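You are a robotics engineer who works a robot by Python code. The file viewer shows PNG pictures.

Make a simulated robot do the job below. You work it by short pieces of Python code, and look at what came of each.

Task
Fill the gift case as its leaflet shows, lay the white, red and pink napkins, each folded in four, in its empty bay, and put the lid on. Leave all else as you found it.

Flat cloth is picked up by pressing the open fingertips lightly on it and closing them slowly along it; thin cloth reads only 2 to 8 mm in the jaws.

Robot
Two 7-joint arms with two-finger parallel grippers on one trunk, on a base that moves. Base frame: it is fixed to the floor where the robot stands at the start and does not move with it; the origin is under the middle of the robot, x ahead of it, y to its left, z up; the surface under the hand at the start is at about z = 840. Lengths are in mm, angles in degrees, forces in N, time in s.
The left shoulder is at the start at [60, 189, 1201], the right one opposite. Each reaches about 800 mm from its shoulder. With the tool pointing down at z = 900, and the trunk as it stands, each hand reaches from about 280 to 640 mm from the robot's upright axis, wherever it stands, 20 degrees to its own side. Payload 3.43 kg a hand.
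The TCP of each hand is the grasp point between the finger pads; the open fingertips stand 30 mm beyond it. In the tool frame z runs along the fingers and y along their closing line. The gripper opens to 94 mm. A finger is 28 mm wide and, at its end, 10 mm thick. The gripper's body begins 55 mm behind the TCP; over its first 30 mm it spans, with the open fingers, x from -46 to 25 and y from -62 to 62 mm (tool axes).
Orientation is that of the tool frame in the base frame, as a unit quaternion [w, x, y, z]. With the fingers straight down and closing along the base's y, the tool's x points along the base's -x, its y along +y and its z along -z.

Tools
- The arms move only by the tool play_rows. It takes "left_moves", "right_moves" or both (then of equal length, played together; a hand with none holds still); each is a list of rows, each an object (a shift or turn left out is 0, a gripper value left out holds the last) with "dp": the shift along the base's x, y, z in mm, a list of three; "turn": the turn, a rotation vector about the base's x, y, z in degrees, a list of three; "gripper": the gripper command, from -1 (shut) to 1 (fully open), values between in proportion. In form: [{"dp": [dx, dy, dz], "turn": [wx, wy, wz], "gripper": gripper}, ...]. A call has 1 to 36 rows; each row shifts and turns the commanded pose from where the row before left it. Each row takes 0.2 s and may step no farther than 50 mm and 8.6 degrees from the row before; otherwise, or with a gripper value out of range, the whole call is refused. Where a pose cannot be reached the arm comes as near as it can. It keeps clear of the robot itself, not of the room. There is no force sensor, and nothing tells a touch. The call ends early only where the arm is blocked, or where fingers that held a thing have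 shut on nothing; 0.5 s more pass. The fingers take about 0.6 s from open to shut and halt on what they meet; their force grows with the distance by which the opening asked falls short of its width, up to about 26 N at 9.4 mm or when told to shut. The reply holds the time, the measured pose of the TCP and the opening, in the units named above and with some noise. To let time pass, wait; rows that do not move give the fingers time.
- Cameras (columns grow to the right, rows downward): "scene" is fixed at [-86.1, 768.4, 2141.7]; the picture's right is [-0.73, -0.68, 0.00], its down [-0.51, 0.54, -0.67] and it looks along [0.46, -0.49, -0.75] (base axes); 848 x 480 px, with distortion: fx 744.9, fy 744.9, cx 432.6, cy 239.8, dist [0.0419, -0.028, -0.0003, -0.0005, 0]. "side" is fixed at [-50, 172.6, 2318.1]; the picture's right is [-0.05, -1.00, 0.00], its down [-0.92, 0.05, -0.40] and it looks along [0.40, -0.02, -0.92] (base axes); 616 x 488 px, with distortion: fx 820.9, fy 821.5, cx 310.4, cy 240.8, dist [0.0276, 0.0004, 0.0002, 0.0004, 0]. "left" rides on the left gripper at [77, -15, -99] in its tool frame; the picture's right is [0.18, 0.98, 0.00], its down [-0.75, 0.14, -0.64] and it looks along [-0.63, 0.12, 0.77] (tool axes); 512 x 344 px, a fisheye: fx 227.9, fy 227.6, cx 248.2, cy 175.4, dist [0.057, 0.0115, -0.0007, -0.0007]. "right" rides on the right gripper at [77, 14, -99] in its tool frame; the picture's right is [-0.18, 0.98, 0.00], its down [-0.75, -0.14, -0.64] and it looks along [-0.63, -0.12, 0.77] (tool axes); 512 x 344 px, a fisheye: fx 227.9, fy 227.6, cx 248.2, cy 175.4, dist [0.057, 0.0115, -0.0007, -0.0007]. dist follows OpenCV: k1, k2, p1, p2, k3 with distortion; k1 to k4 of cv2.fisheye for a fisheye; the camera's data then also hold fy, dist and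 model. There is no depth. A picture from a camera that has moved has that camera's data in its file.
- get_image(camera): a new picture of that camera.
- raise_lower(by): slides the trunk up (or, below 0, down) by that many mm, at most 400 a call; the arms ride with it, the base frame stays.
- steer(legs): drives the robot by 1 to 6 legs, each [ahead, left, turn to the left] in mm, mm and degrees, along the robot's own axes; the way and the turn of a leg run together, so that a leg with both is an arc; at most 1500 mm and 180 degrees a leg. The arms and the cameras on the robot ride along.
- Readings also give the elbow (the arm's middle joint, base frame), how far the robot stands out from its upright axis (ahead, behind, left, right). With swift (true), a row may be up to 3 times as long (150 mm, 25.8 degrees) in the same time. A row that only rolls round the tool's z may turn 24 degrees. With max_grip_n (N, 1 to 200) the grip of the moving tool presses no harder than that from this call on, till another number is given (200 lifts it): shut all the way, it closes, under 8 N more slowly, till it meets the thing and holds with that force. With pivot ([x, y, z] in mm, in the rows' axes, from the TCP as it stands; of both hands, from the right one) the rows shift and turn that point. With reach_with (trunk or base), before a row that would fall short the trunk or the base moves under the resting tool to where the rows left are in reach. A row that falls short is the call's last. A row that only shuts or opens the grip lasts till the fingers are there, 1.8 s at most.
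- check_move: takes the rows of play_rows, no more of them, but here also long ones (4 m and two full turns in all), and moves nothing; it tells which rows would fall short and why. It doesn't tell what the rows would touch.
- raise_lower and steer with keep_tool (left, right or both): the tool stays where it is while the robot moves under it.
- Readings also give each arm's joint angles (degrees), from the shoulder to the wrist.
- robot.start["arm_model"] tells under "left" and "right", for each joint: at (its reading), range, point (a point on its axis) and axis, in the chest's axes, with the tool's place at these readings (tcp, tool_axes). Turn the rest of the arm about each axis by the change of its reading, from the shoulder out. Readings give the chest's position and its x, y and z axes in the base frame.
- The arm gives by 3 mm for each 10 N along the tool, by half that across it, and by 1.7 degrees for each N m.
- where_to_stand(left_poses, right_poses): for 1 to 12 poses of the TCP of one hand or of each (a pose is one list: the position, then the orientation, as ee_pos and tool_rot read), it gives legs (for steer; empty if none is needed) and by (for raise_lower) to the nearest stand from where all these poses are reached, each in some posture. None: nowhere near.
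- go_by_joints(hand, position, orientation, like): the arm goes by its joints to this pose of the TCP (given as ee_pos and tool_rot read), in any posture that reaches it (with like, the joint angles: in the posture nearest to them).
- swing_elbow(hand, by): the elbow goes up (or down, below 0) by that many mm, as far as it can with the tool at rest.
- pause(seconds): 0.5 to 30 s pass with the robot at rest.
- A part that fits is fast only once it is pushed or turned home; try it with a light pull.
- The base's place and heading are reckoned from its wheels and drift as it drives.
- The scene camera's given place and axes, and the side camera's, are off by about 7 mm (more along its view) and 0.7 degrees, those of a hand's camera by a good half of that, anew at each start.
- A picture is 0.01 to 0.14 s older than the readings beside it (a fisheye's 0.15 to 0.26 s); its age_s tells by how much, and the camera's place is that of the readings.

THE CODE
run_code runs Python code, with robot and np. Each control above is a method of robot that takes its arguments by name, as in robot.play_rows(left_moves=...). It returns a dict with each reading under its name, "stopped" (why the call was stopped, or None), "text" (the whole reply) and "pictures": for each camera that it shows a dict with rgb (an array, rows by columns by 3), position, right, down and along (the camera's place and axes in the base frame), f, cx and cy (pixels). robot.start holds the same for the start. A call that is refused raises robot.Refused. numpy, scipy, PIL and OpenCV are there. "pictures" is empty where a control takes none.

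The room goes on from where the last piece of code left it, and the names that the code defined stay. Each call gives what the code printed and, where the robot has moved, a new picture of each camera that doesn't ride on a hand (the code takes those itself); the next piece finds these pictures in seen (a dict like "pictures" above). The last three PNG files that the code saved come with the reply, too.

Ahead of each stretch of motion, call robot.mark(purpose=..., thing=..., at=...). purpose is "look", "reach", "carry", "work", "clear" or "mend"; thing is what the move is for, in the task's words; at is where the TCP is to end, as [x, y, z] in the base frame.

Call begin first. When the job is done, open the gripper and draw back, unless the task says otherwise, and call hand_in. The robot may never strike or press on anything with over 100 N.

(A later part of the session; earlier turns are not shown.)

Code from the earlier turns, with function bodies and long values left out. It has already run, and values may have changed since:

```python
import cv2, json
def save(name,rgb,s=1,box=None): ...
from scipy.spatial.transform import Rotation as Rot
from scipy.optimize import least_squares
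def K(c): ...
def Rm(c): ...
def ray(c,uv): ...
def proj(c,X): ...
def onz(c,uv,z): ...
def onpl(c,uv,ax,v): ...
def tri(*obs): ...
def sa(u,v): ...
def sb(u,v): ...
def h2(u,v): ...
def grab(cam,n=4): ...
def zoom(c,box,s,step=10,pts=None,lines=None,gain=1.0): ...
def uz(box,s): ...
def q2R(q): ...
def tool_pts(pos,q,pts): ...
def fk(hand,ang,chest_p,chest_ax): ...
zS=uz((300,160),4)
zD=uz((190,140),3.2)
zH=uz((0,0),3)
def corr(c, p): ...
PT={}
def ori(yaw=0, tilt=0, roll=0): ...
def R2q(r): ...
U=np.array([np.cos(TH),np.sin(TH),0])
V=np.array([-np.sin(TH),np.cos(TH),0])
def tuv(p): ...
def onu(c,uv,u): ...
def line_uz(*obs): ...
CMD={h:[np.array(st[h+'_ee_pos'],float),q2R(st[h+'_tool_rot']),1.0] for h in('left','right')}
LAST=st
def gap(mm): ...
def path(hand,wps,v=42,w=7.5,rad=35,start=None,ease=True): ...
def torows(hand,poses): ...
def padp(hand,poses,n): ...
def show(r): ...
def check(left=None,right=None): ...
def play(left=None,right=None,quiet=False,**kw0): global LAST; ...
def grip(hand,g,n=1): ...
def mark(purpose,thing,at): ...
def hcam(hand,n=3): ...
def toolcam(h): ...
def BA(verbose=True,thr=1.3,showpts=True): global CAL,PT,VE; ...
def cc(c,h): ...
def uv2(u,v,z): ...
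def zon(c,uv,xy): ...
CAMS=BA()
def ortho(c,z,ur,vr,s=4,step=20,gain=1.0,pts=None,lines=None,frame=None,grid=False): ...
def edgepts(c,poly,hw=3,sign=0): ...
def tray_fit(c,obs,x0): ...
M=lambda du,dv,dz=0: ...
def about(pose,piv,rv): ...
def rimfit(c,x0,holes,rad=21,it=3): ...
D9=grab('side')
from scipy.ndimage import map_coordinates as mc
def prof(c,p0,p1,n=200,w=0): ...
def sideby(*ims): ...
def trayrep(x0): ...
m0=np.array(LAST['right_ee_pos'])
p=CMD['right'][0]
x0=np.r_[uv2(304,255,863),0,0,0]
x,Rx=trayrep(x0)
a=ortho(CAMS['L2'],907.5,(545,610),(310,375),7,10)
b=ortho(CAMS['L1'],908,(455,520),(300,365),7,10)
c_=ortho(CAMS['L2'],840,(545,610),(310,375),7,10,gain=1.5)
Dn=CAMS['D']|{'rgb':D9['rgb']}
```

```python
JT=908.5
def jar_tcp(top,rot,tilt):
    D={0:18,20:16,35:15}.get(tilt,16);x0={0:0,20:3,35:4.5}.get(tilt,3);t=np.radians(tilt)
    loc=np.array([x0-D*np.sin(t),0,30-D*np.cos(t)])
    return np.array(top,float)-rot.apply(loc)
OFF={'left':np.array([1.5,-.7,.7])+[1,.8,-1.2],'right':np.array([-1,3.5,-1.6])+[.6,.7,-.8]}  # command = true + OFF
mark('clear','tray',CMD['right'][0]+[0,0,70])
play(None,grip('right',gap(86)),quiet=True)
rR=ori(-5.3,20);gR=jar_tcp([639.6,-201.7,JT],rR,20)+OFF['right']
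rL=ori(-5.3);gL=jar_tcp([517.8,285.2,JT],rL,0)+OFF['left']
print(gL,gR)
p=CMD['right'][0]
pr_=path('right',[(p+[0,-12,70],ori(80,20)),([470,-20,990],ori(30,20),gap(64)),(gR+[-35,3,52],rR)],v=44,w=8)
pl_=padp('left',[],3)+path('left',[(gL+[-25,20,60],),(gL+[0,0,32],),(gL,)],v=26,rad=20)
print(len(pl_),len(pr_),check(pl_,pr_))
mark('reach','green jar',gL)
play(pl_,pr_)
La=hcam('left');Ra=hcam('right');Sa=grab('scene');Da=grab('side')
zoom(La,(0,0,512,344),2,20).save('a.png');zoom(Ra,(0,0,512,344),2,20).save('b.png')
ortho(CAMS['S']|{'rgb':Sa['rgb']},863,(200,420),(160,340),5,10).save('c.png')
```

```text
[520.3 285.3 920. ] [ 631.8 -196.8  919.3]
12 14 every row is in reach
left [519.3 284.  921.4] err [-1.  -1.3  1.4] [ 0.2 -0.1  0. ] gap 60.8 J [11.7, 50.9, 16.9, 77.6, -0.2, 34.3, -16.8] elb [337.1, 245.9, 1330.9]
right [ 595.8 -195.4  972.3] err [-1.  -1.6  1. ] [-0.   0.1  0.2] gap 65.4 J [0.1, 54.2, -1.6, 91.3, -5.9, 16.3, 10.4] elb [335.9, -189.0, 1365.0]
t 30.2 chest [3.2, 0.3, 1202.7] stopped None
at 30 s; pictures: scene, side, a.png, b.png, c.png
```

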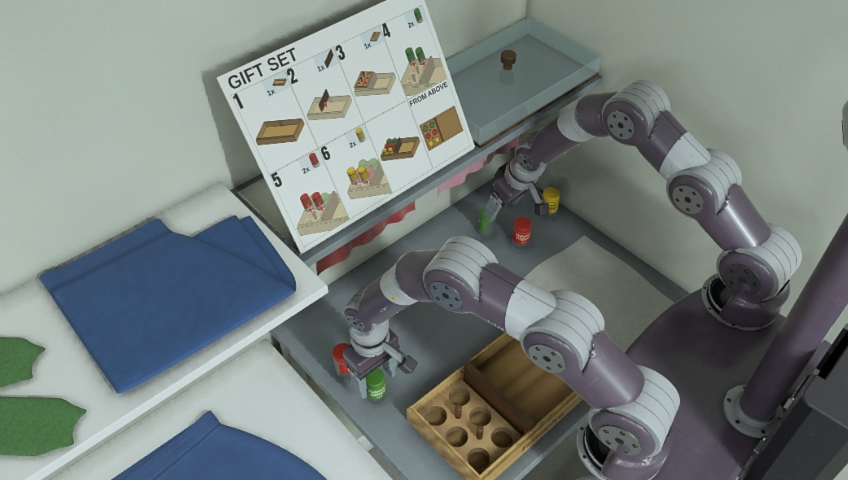

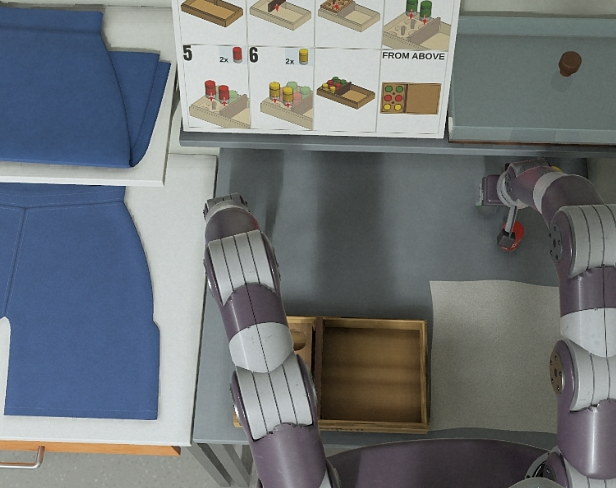

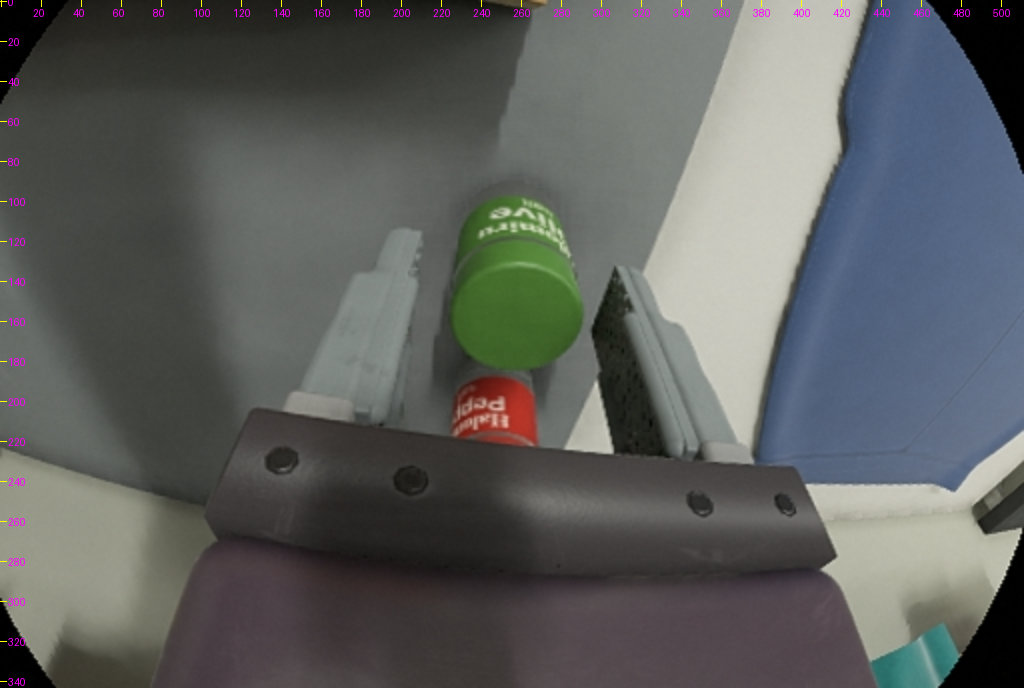

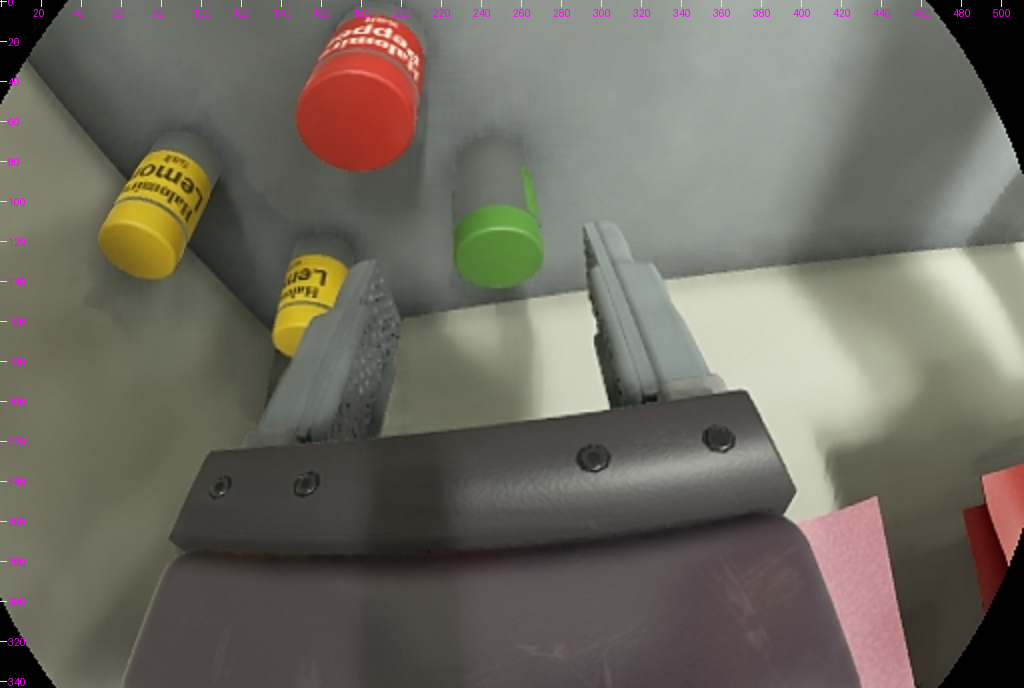

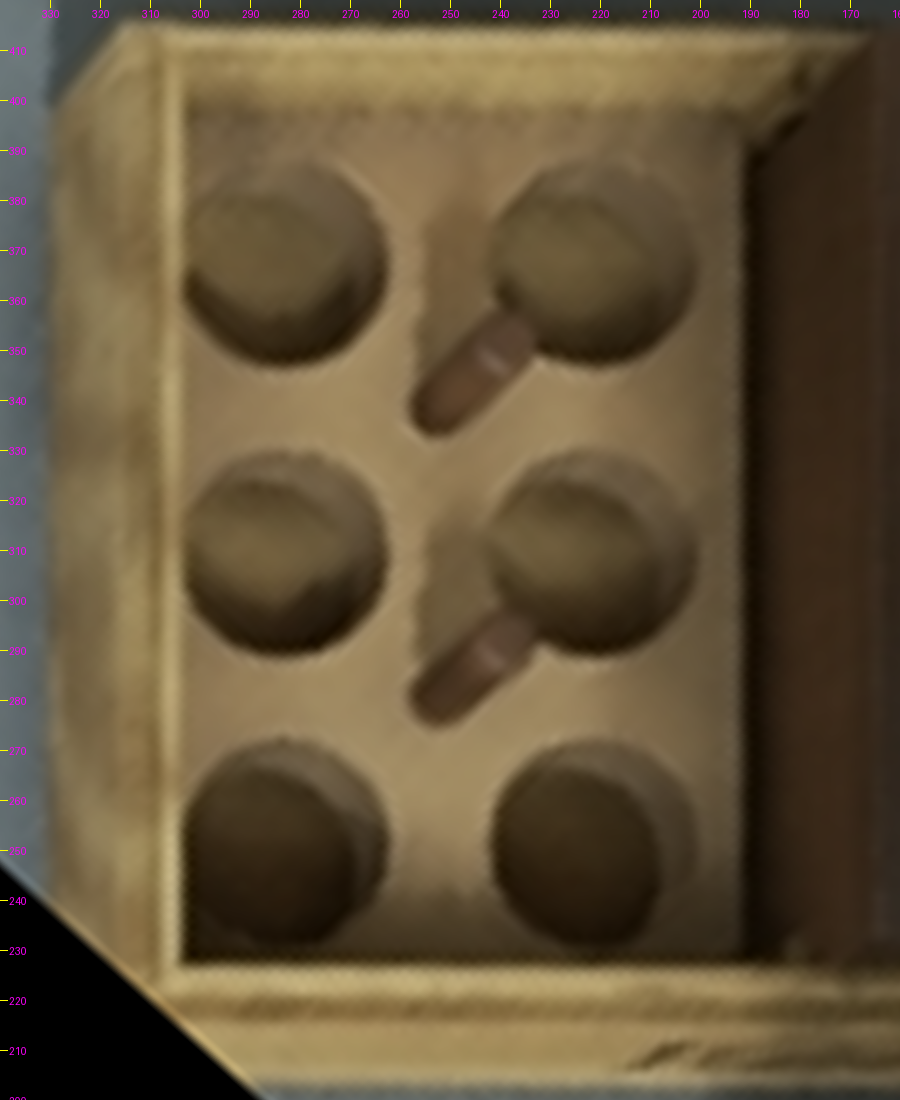

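```python
def edge_along(c,Xs,chroma=False):
    """Xs: (n,3) samples along a normal; returns best uv, strength"""
    g=c.setdefault('_g',cv2.GaussianBlur(c['rgb'].astype('float32'),(0,0),.6))
    uv=proj(c,Xs)
    if uv.min()<1 or uv[:,0].max()>g.shape[1]-2 or uv[:,1].max()>g.shape[0]-2: return None,0
    val=np.stack([mc(g[...,k],[uv[:,1],uv[:,0]],order=1) for k in range(3)],1)
    step=np.linalg.norm(uv[1]-uv[0]);sg=max(.5,.6/step)
    from scipy.ndimage import gaussian_filter1d as gf
    gr=np.linalg.norm(gf(val,sg,axis=0,order=1),axis=1)/step
    k=np.argmax(gr)
    if k<2 or k>len(gr)-3: return None,0
    return uv[k],gr[k]
def capfit(c,top,R=20,fixz=False,angs=None,win=3.0,H=17,freeR=False):
    """upright jar: far rim of the cap's top + silhouettes of the cap"""
    x=np.array(top,float);o=np.array(c['position'])
    for it in range(4):
        w=win if it<2 else 1.5;ds=np.arange(-w,w+.01,.1);a0=np.arctan2(*(x-o)[[1,0]]);pts=[]
        for a in a0+np.radians(angs if angs is not None else np.arange(-85,86,5)):
            n=np.array([np.cos(a),np.sin(a),0]);uv,s=edge_along(c,x+n*(R+ds[:,None]))
            if uv is not None and s>5: pts.append(uv)
        rays=[ray(c,p) for p in pts]
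        def f(y):
            z=x[2] if (fixz or freeR) else y[2];RR=y[2] if freeR else R
            return np.array([np.hypot(*((o_+d*(z-o_[2])/d[2])[:2]-y[:2]))-RR for o_,d in rays])
        s=least_squares(f,np.r_[x[:2],R if freeR else x[2]],loss='soft_l1',f_scale=.2)
        x[:2]=s.x[:2]
        if freeR: Rr=s.x[2]
        elif not fixz: x[2]=s.x[2]
    return x,(Rr if freeR else R),len(pts),float(np.median(np.abs(s.fun)))
def jarlines(c,top,ax=(0,0,1),R=20,hs=(0,17,68)):
    ax=np.array(ax,float);e1=np.cross(ax,[0,1,0]);e1/=np.linalg.norm(e1);e2=np.cross(ax,e1);a=np.linspace(0,2*np.pi,60)[:,None]
    return [proj(c,np.array(top)-ax*h+R*(np.cos(a)*e1+np.sin(a)*e2)) for h in hs]
Lac=cc(La,'left');Rac=cc(Ra,'right')
tl=capfit(Lac,[519,284.5,909.3],freeR=True);print(tl,capfit(Lac,[519,284.5,909.3]))
for n in('greenR','redR','yelN'):
    t0=PT[n]+[-1,3.5,0];t0[2]=907
    print(n,PT[n],capfit(Rac,t0,freeR=True,win=4))
zoom(La,(190,70,330,200),8,10,lines=jarlines(Lac,tl[0],R=tl[1]),gain=1.3).save('a.png')
tr=capfit(Rac,[638.8,-198.4,907],freeR=True,win=4)
zoom(Ra,(190,50,310,160),9,10,lines=jarlines(Rac,tr[0],R=tr[1]),gain=1.1).save('b.png')
```

```text
(array([521.7, 285.5, 909.3]), np.float64(19.03092731054014), 35, 0.08008650516082838) (array([524.9, 286. , 903.9]), 20, 35, 0.10500719900114319)
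greenR [ 639.8 -201.9  906. ] (array([ 641.4, -198.7,  907. ]), np.float64(19.546767575456393), 35, 0.06912256178070919)
redR [ 558.5 -229.1  907.8] (array([ 560.1, -225. ,  907. ]), np.float64(19.26842428264123), 35, 0.025133268420741928)
yelN [ 569.9 -353.8  906.3] (array([ 572.5, -349.7,  907. ]), np.float64(19.366180596248658), 35, 0.03907676535477833)
at 30 s; pictures: a.png, b.png
```

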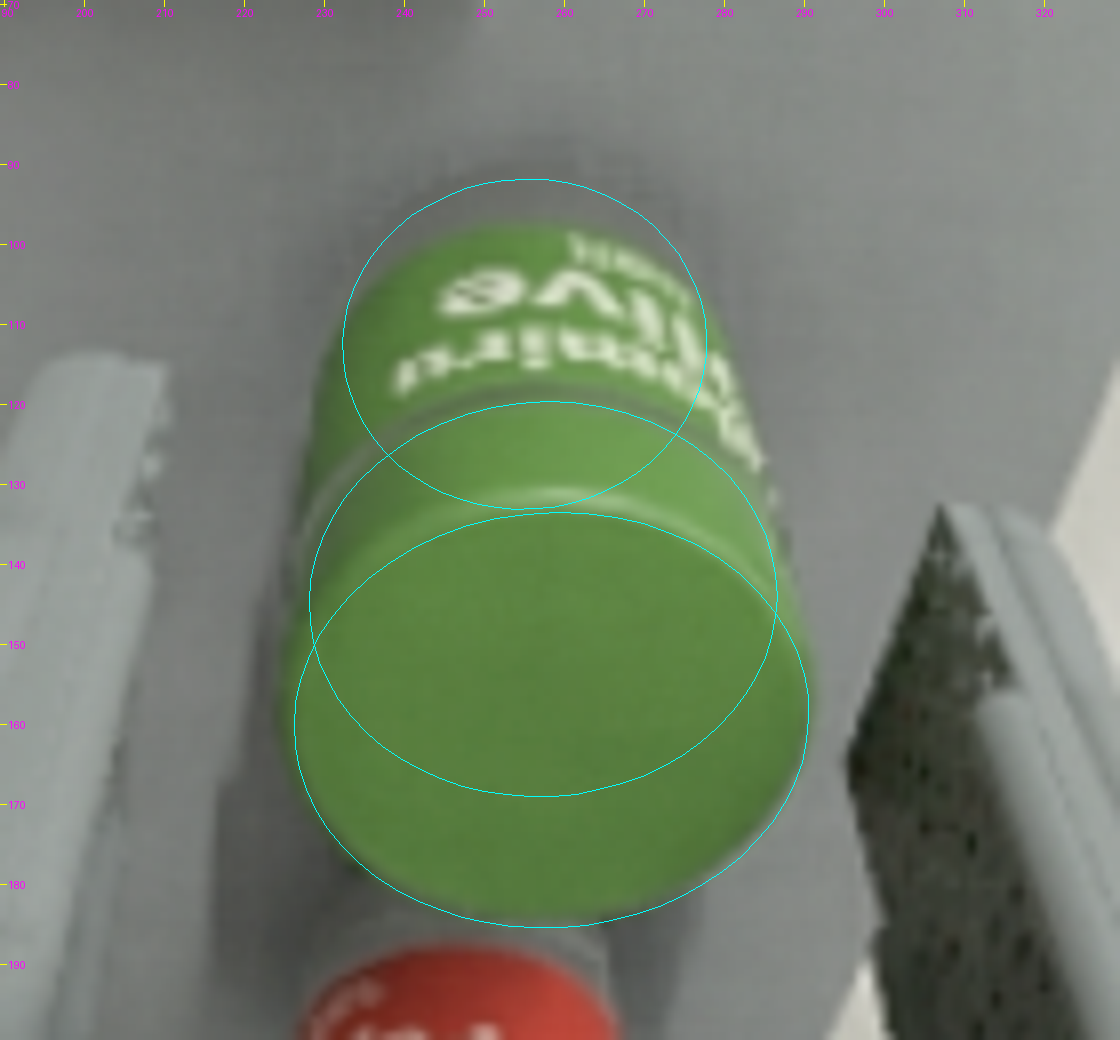

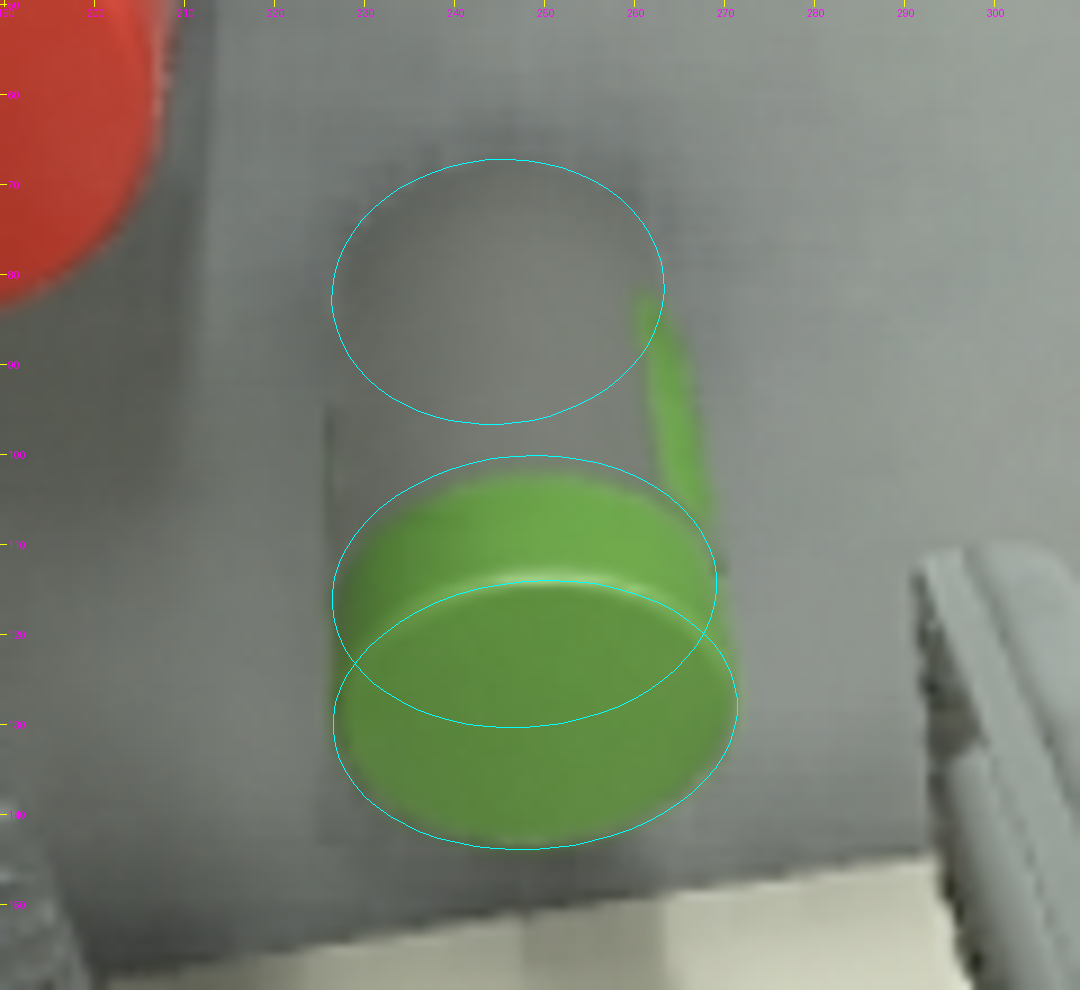

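```python
gL=jar_tcp([522,285.7,907],rL,0)+[1,1.3,-1.4]
gR=jar_tcp([641.2,-198.7,906.5],rR,20)+[.9,1.4,-.9]
pr_=path('right',[(gR+[-10,1,24],),(gR,None,gap(56))],v=24,rad=15)
pl_=path('left',[(gL,None,gap(52))])
mark('reach','green jar',gR)
play(pl_,pr_,quiet=True)
play(grip('left',-1),grip('right',-1),max_grip_n=15)
Lb=hcam('left');Rb=hcam('right');stb=LAST
Lbc=cc(Lb,'left');Rbc=cc(Rb,'right')
tl=capfit(Lbc,[522,285.5,907],freeR=True,angs=np.arange(-60,61,4));tr=capfit(Rbc,[641.2,-198.7,906.5],freeR=True,angs=np.arange(-60,61,4));print(tl,tr)
zoom(Lb,(190,70,330,200),8,10,lines=jarlines(Lbc,tl[0],R=19.6,hs=(0,14,67)),gain=1.3).save('a.png')
zoom(Rb,(180,50,320,190),8,10,lines=jarlines(Rbc,tr[0],R=19.6,hs=(0,14,67)),gain=1.1).save('b.png')
```

```text
left [522.1 285.9 918.8] err [-0.9 -1.1  1.2] [0.  0.1 0. ] gap 39.4 J [11.9, 52.0, 16.5, 76.3, -0.1, 35.2, -17.1] elb [339.1, 248.0, 1326.9]
right [ 633.9 -197.7  920. ] err [-0.8 -1.1  1.2] [-0.2  0.1  0.3] gap 39.2 J [0.3, 66.9, -2.8, 76.9, -5.4, 18.9, 9.6] elb [363.9, -190.1, 1303.0]
t 32.9 chest [3.3, 0.3, 1202.7] stopped None
(array([523.9, 287.2, 907. ]), np.float64(18.950533204025987), 31, 0.04396541080333094) (array([ 638.5, -198.4,  906.5]), np.float64(18.913662861974935), 28, 0.10115373524346971)
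at 33 s; pictures: scene, side, a.png, b.png
```

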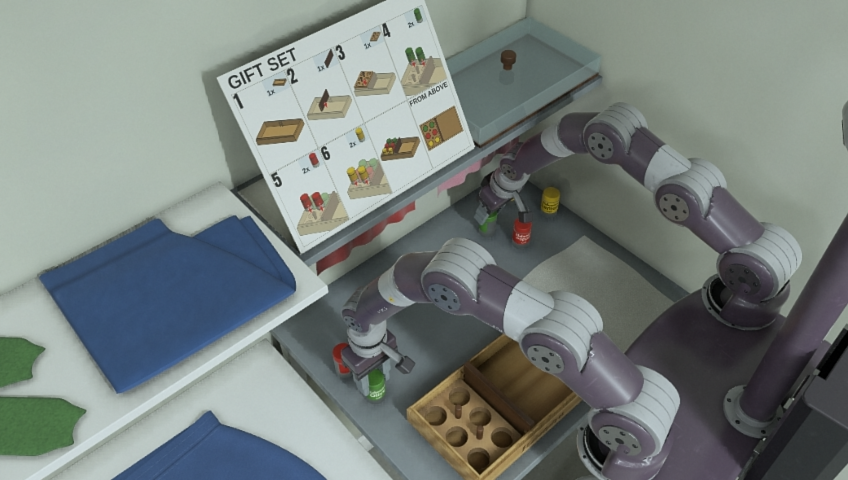

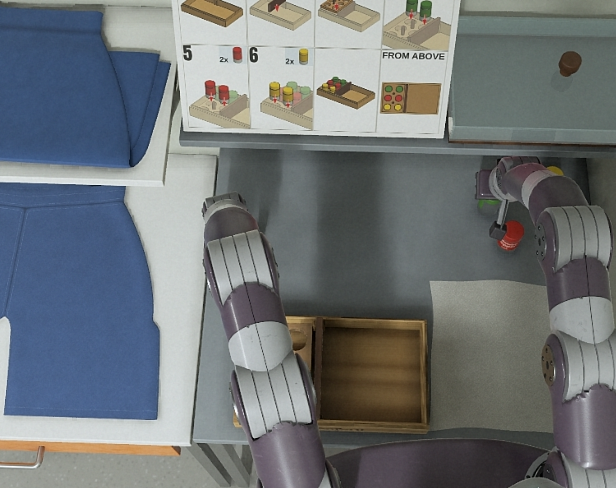

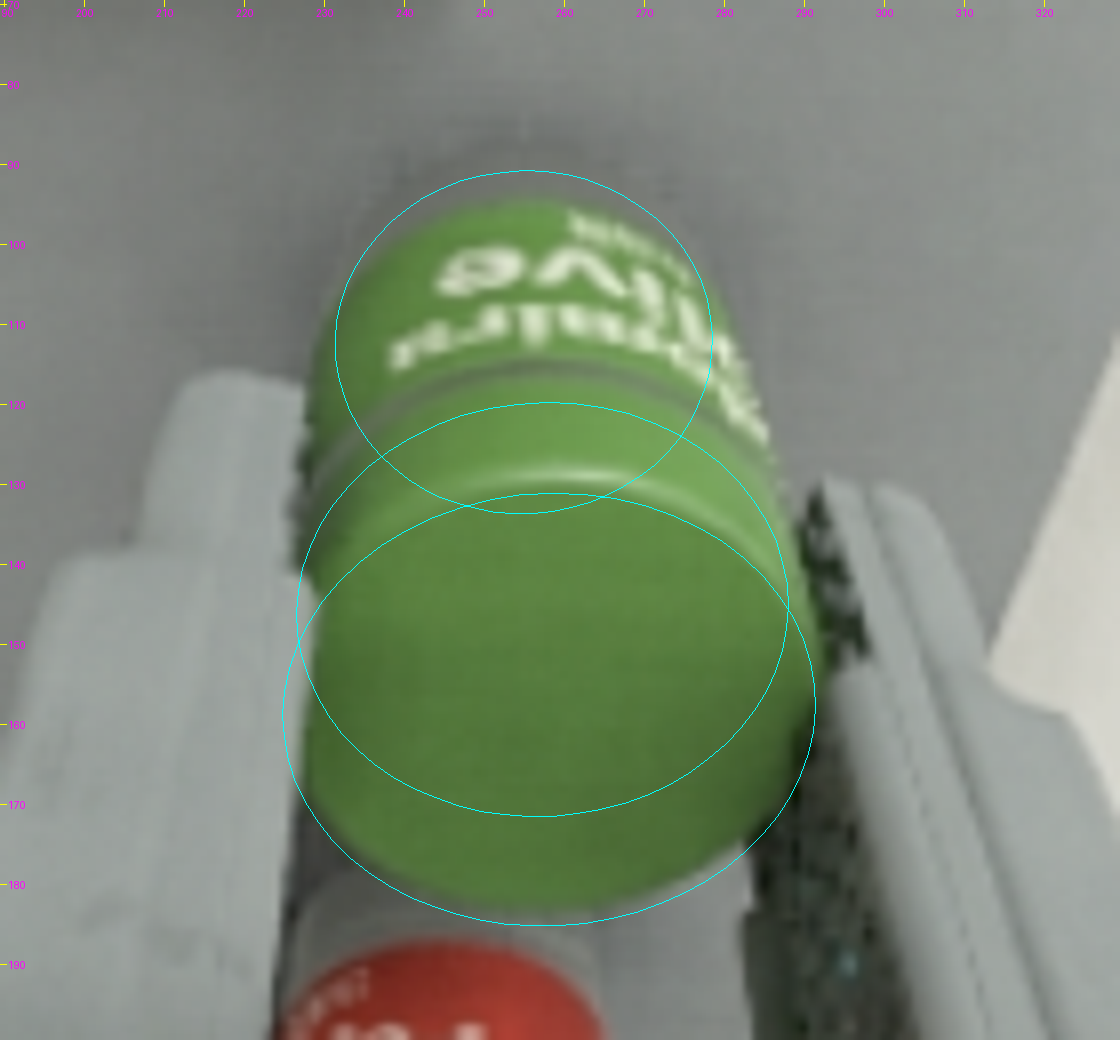

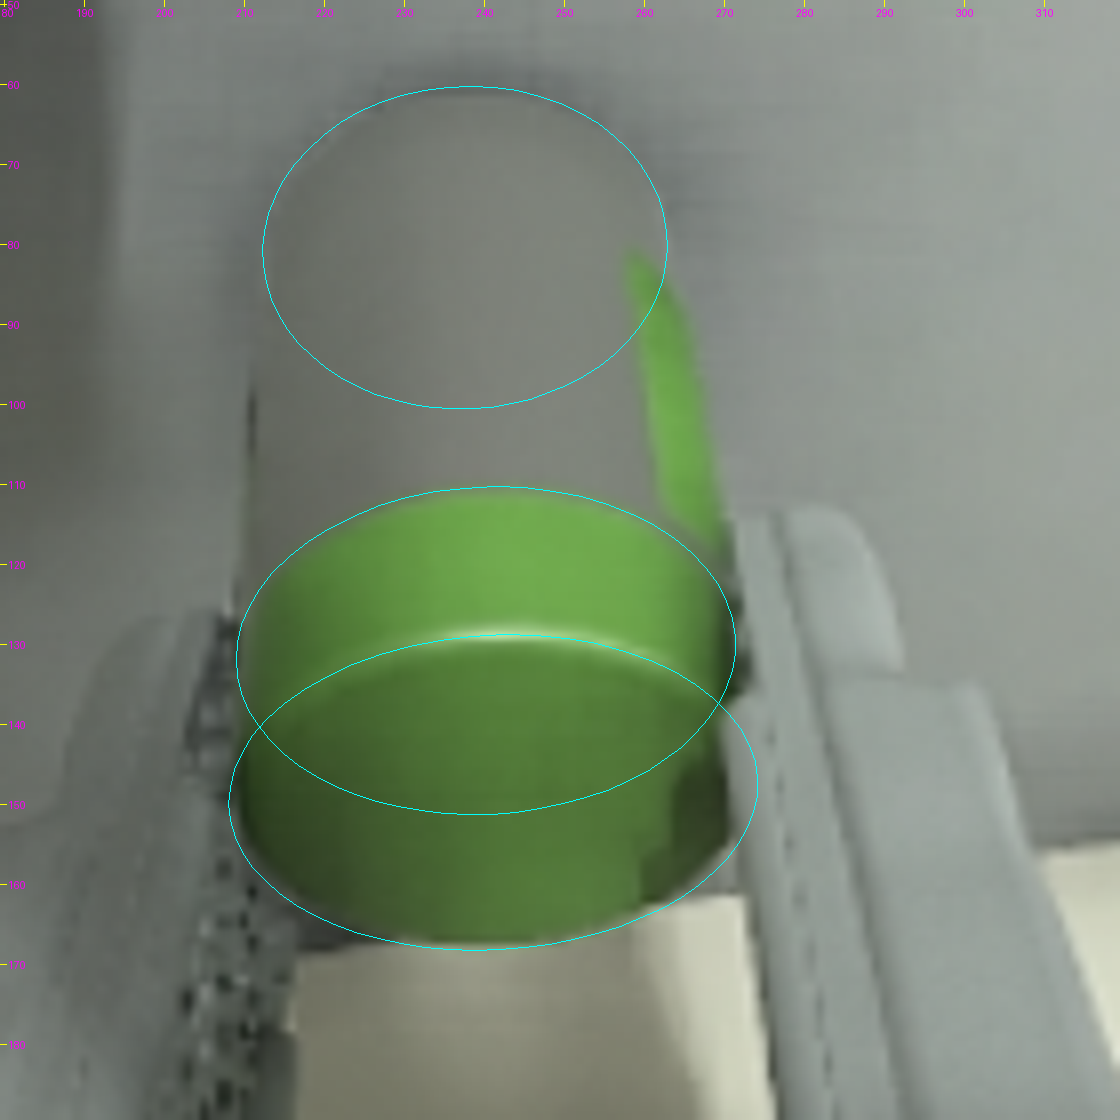

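```python
def inhand(hand,top,r): return q2R(r[hand+'_tool_rot']).inv().apply(np.array(top)-r[hand+'_ee_pos'])
JL_=inhand('left',[522.6,287,906.5],stb);JR_=inhand('right',[638.6,-198.4,906.5],stb);print(JL_,JR_)
HOLE={(i,j):uv2(309+58*i,252.5+31*j,863) for i in(1,0,-1) for j in(1,-1)}
def hover_tcp(hole,rot,J,h,off):
    return hole+[0,0,67+h]-rot.apply(J)+off
hL=hover_tcp(HOLE[1,1],rL,JL_,7,np.array([1.7+1,-1.5+1,0.5-1.3]));print(hL)
p=CMD['left'][0]
pl_=path('left',[(p+[-5,0,66],),(hL+[8,2,42],),(hL,)],v=32,rad=25)
p=CMD['right'][0]
pr_=path('right',[(p+[-8,5,22],),([545,-110,960],ori(10,20)),([440,-10,1005],ori(50,20))],v=36,rad=20)
print(len(pl_),len(pr_),check(pl_,pr_))
mark('carry','green jar',hL-[0,0,22])
play(pl_,pr_)
Lc=hcam('left');Lcc=cc(Lc,'left')
zoom(Lc,(100,0,400,220),4.5,10,gain=1.3).save('a.png')
```

```text
[-0.4  1.1 12.3] [ 0.1 -0.2 14.3]
[393.8 246.8 948.5]
9 11 every row is in reach
left [393.5 245.8 949.2] err [-0.3 -1.   0.7] [0.  0.2 0. ] gap 39.4 J [9.5, 27.2, 29.0, 106.6, -0.3, 17.3, -14.5] elb [281.0, 226.1, 1404.0]
right [ 439.1  -10.  1006. ] err [-0.9  0.   1. ] [-0.1 -0.  -0.2] gap 39.2 J [-20.6, 19.9, 31.4, 101.4, 45.1, 13.5, -72.2] elb [247.1, -118.9, 1424.0]
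t 35.5 chest [2.2, 1.0, 1202.3] stopped None
at 36 s; pictures: scene, side, a.png
```

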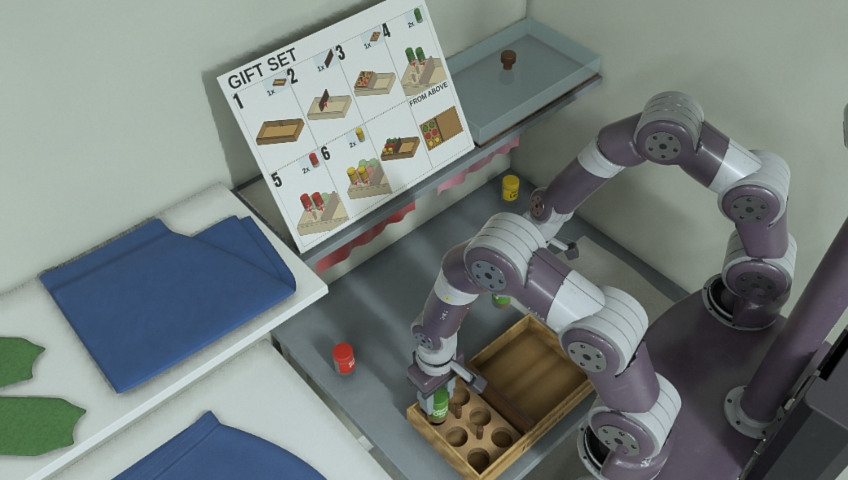

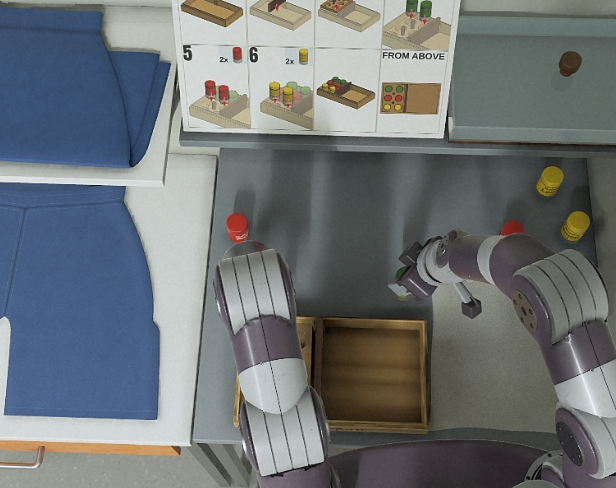

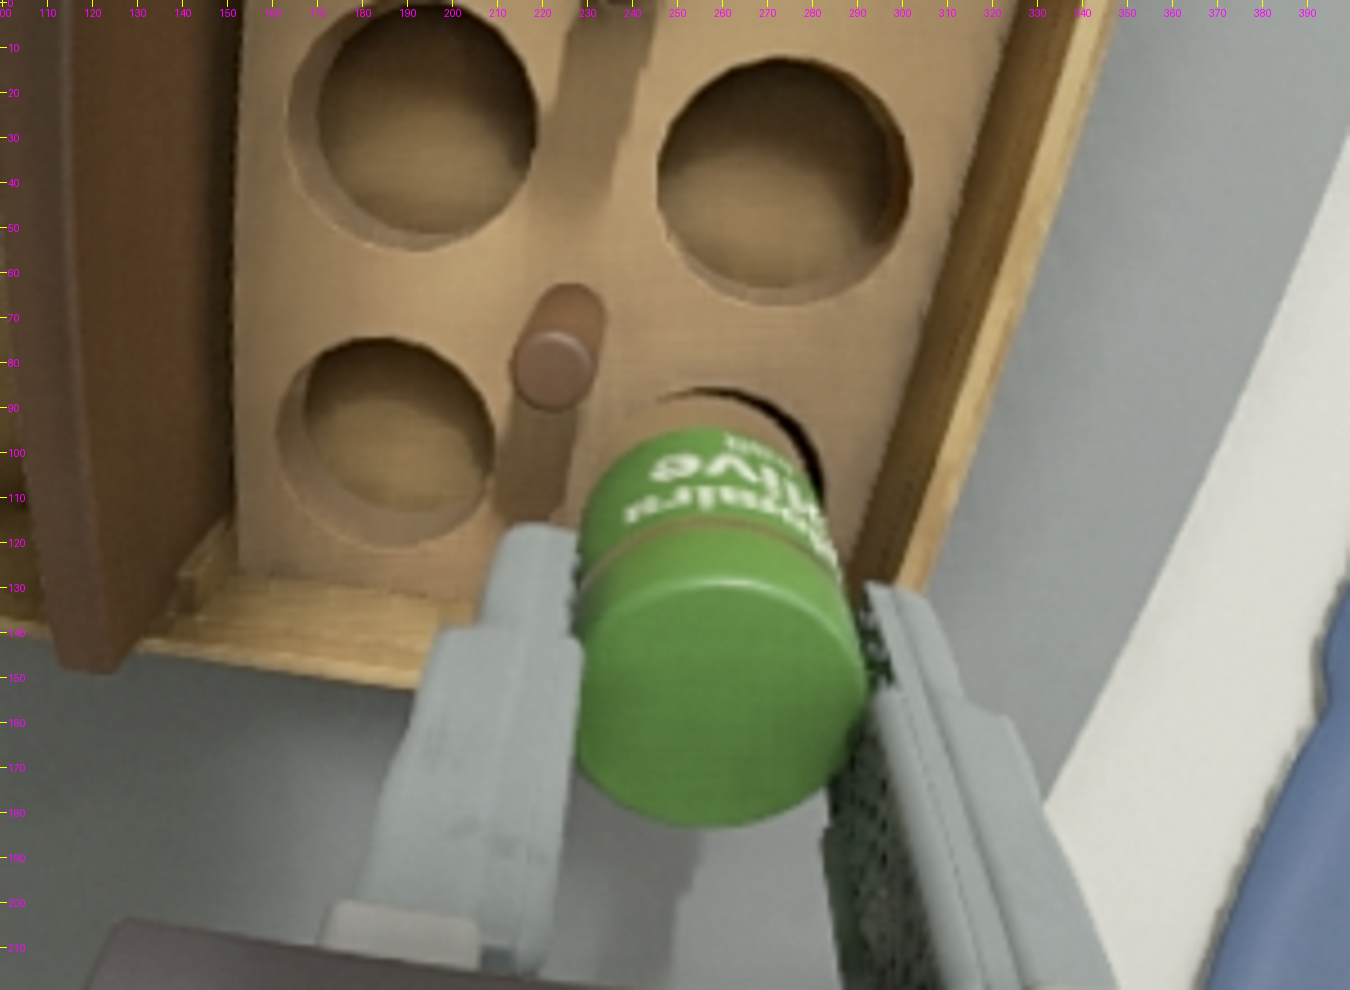

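```python
def trayfit2(c,x0,holes,rad=21,it=4,fixz=False):
    """level tray: x,y,z,yaw"""
    x=np.array(x0,float)
    for k in range(it):
        r=Rot.from_euler('z',x[3]);ob=[];w=3 if k<2 else 1.3;ds=np.arange(-w,w+.01,.1)
        for (i,j),angs in holes:
            for a in np.radians(angs):
                n=M(np.cos(a),np.sin(a));uv,s=edge_along(c,r.apply(M(58*i,31*j)+n*(rad+ds[:,None]))+x[:3])
                if uv is not None and s>4: ob.append((M(58*i,31*j),ray(c,uv)))
        def f(y):
            r=Rot.from_euler('z',y[3]);z=x[2] if fixz else y[2]
            return np.array([np.hypot(*((o+d*(z-o[2])/d[2])-y[:3]-r.apply(C))[:2])-rad for C,(o,d) in ob]+[(y[2]-x0[2])*.3,y[3]*20])
        s=least_squares(f,x,loss='soft_l1',f_scale=.15);x=s.x
    return x,len(ob),float(np.median(np.abs(s.fun)))
ALL=range(0,360,8)
xt,n,e=trayfit2(Lcc,np.r_[uv2(310,251,863),0],[((0,1),ALL),((0,-1),ALL),((1,-1),ALL)]);print(tuv(xt[:3]),np.degrees(xt[3]),n,e)
def holepos(xt,i,j): return xt[:3]+Rot.from_euler('z',xt[3]).apply(M(58*i,31*j))
def circ(cu,cv,R): a=np.linspace(0,2*np.pi,80);return np.c_[cu+R*np.cos(a),cv+R*np.sin(a)]
h=tuv(holepos(xt,1,1));print(h)
def jar_now(hand,J,r=None):
    r=r or LAST;return np.array(r[hand+'_ee_pos'])+q2R(r[hand+'_tool_rot']).apply(J)
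j=tuv(jar_now('left',JL_));print(j)
sideby(ortho(Lcc,xt[2],(h[0]-30,h[0]+15),(h[1]-28,h[1]+28),12,5,gain=1.3,lines=[circ(h[0],h[1],21)]),ortho(Lcc,j[2]-66.5,(h[0]-30,h[0]+15),(h[1]-28,h[1]+28),12,5,gain=1.3,lines=[circ(j[0],j[1],19.6)])).save('a.png')
```

```text
[310.8 253.7 866.1] -0.02041760478883562 124 0.10580453516294952
[368.8 284.6 866.1]
[369.5 282.2 936.9]
at 36 s; pictures: a.png
```

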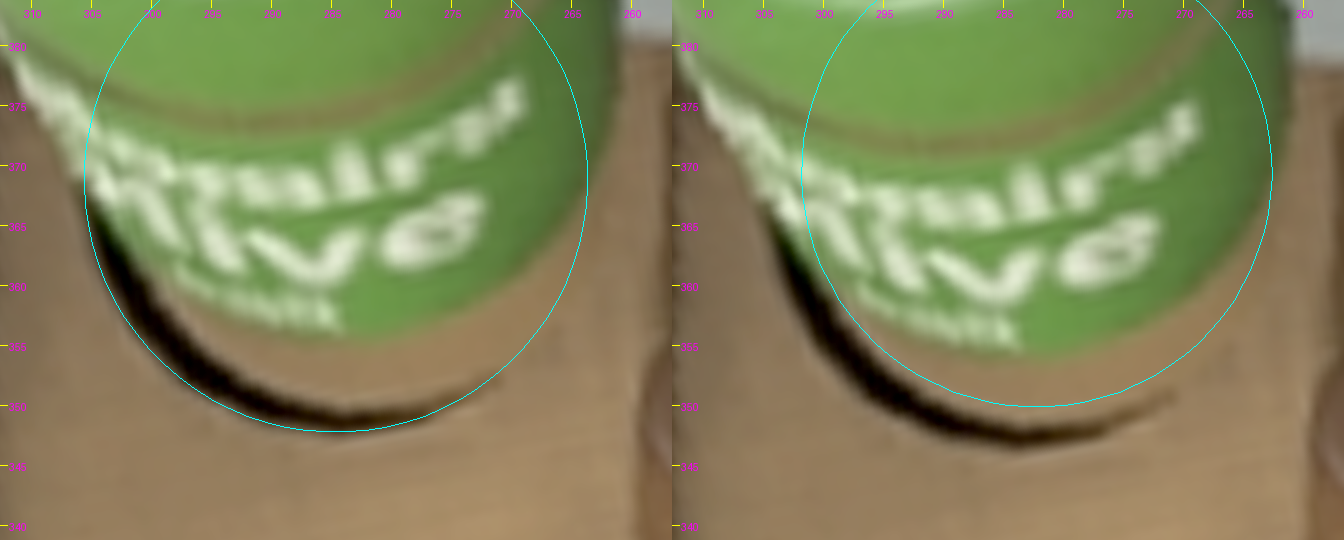

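```python
r0=CMD['left'][1];p=CMD['left'][0]+1.3*U+2.2*V
play([(p,r0,-1),(p-[0,0,2],r0,-1),(p-[0,0,6],r0,-1),(p-[0,0,11],r0,-1)])
Lc=hcam('left');Lcc=cc(Lc,'left')
zoom(Lc,(180,40,340,200),7,10,gain=1.3).save('a.png')
```

```text
left [394.9 248.1 938.3] err [-0.4 -0.8  0.8] [0.  0.2 0. ] gap 39.4 J [10.0, 29.0, 29.6, 105.4, -0.4, 16.1, -14.9] elb [287.0, 229.1, 1395.0]
right [ 439.2  -10.5 1006.1] err [-0.8 -0.5  1.1] [-0.   0.  -0.1] gap 39.2 J [-20.5, 19.9, 31.4, 101.4, 45.2, 13.5, -72.2] elb [247.1, -118.9, 1424.0]
t 36.9 chest [2.1, 0.8, 1202.3] stopped None
at 37 s; pictures: scene, side, a.png
```

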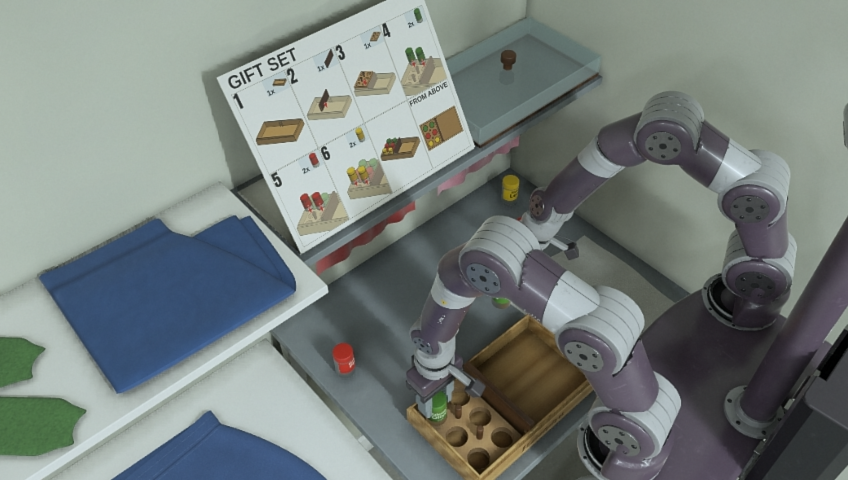

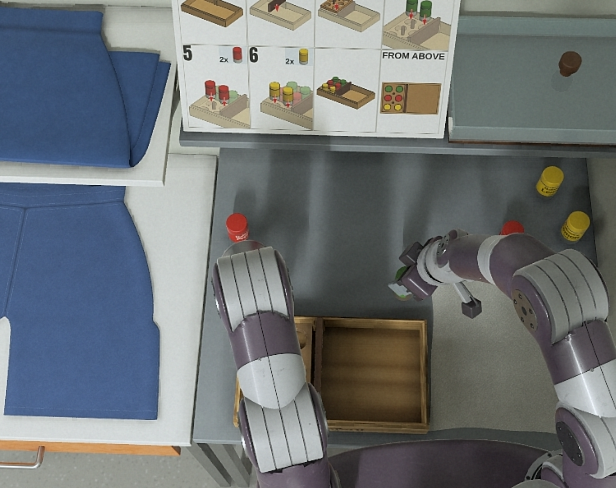

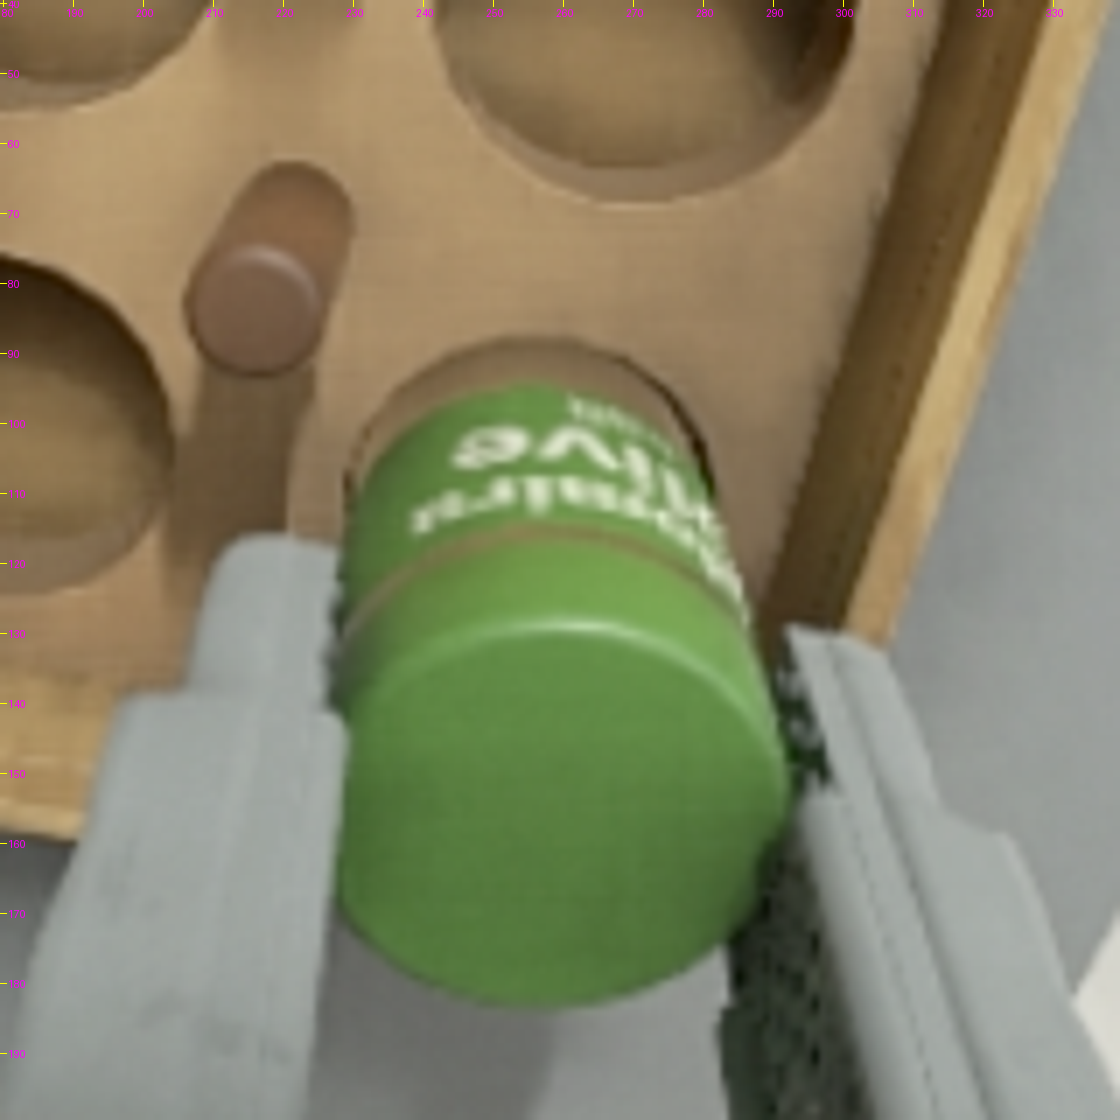

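```python
p=CMD['left'][0]+0.4*U;p[2]=925.5
play(path('left',[(p,)],v=8))
LgreenTCP=np.array(LAST['left_ee_pos'])
mark('clear','green jar',p+[0,0,45])
play(grip('left',gap(48)),quiet=True)
gL=jar_tcp([606.4+3.5,286+1,907],rL,0)+[1,1.3,-1.4]
pl_=path('left',[(p+[2,0,45],None,gap(52)),([500,285,962],None,gap(62)),(gL+[-42,4,14],),(gL,)],v=36,rad=20)
rR2=ori(84.7,20)
hR=hover_tcp(HOLE[1,-1],rR2,JR_,8,-3.5*U+1.5*V+[1.2,.9,-.7]);print(hR)
pr_=padp('right',[],4)+path('right',[(hR+[5,-30,58],ori(80,20)),(hR+[0,0,40],rR2),(hR,)],v=34,rad=22)
print(len(pl_),len(pr_),check(pl_,pr_))
mark('carry','green jar',hR-[0,0,23])
play(pl_,pr_)
Rc=hcam('right');Rcc=cc(Rc,'right');La=hcam('left');Lac=cc(La,'left')
zoom(Rc,(60,0,400,220),4,10,gain=1.3).save('a.png');zoom(La,(0,0,512,344),2,20).save('b.png')
```

```text
left [395.6 248.  928.1] err [-0.1 -0.8  2.6] [0.1 0.2 0. ] gap 39.4 J [9.9, 30.6, 30.1, 104.4, -0.6, 15.0, -14.6] elb [293.0, 229.0, 1387.0]
right [ 439.3  -10.4 1006.1] err [-0.7 -0.4  1.1] [-0.   0.  -0.1] gap 39.2 J [-20.5, 19.9, 31.4, 101.4, 45.2, 13.5, -72.2] elb [247.1, -118.9, 1424.0]
t 37.7 chest [2.2, 0.8, 1202.3] stopped None
[383.1 184.7 950.8]
9 13 every row is in reach
left [610.5 288.  918.6] err [-0.4 -0.3  1. ] [-0.1  0.1  0. ] gap 62.2 J [10.1, 73.1, 4.3, 47.1, 0.0, 55.6, -15.5] elb [369.0, 244.1, 1250.1]
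right [382.2 183.7 951.3] err [-0.9 -1.   0.5] [0.1 0.2 0.2] gap 39.2 J [-43.8, 39.8, 26.9, 80.9, 38.5, 21.3, -75.7] elb [249.0, -7.9, 1356.0]
t 41.3 chest [2.9, 1.7, 1202.8] stopped None
at 41 s; pictures: scene, side, a.png, b.png
```

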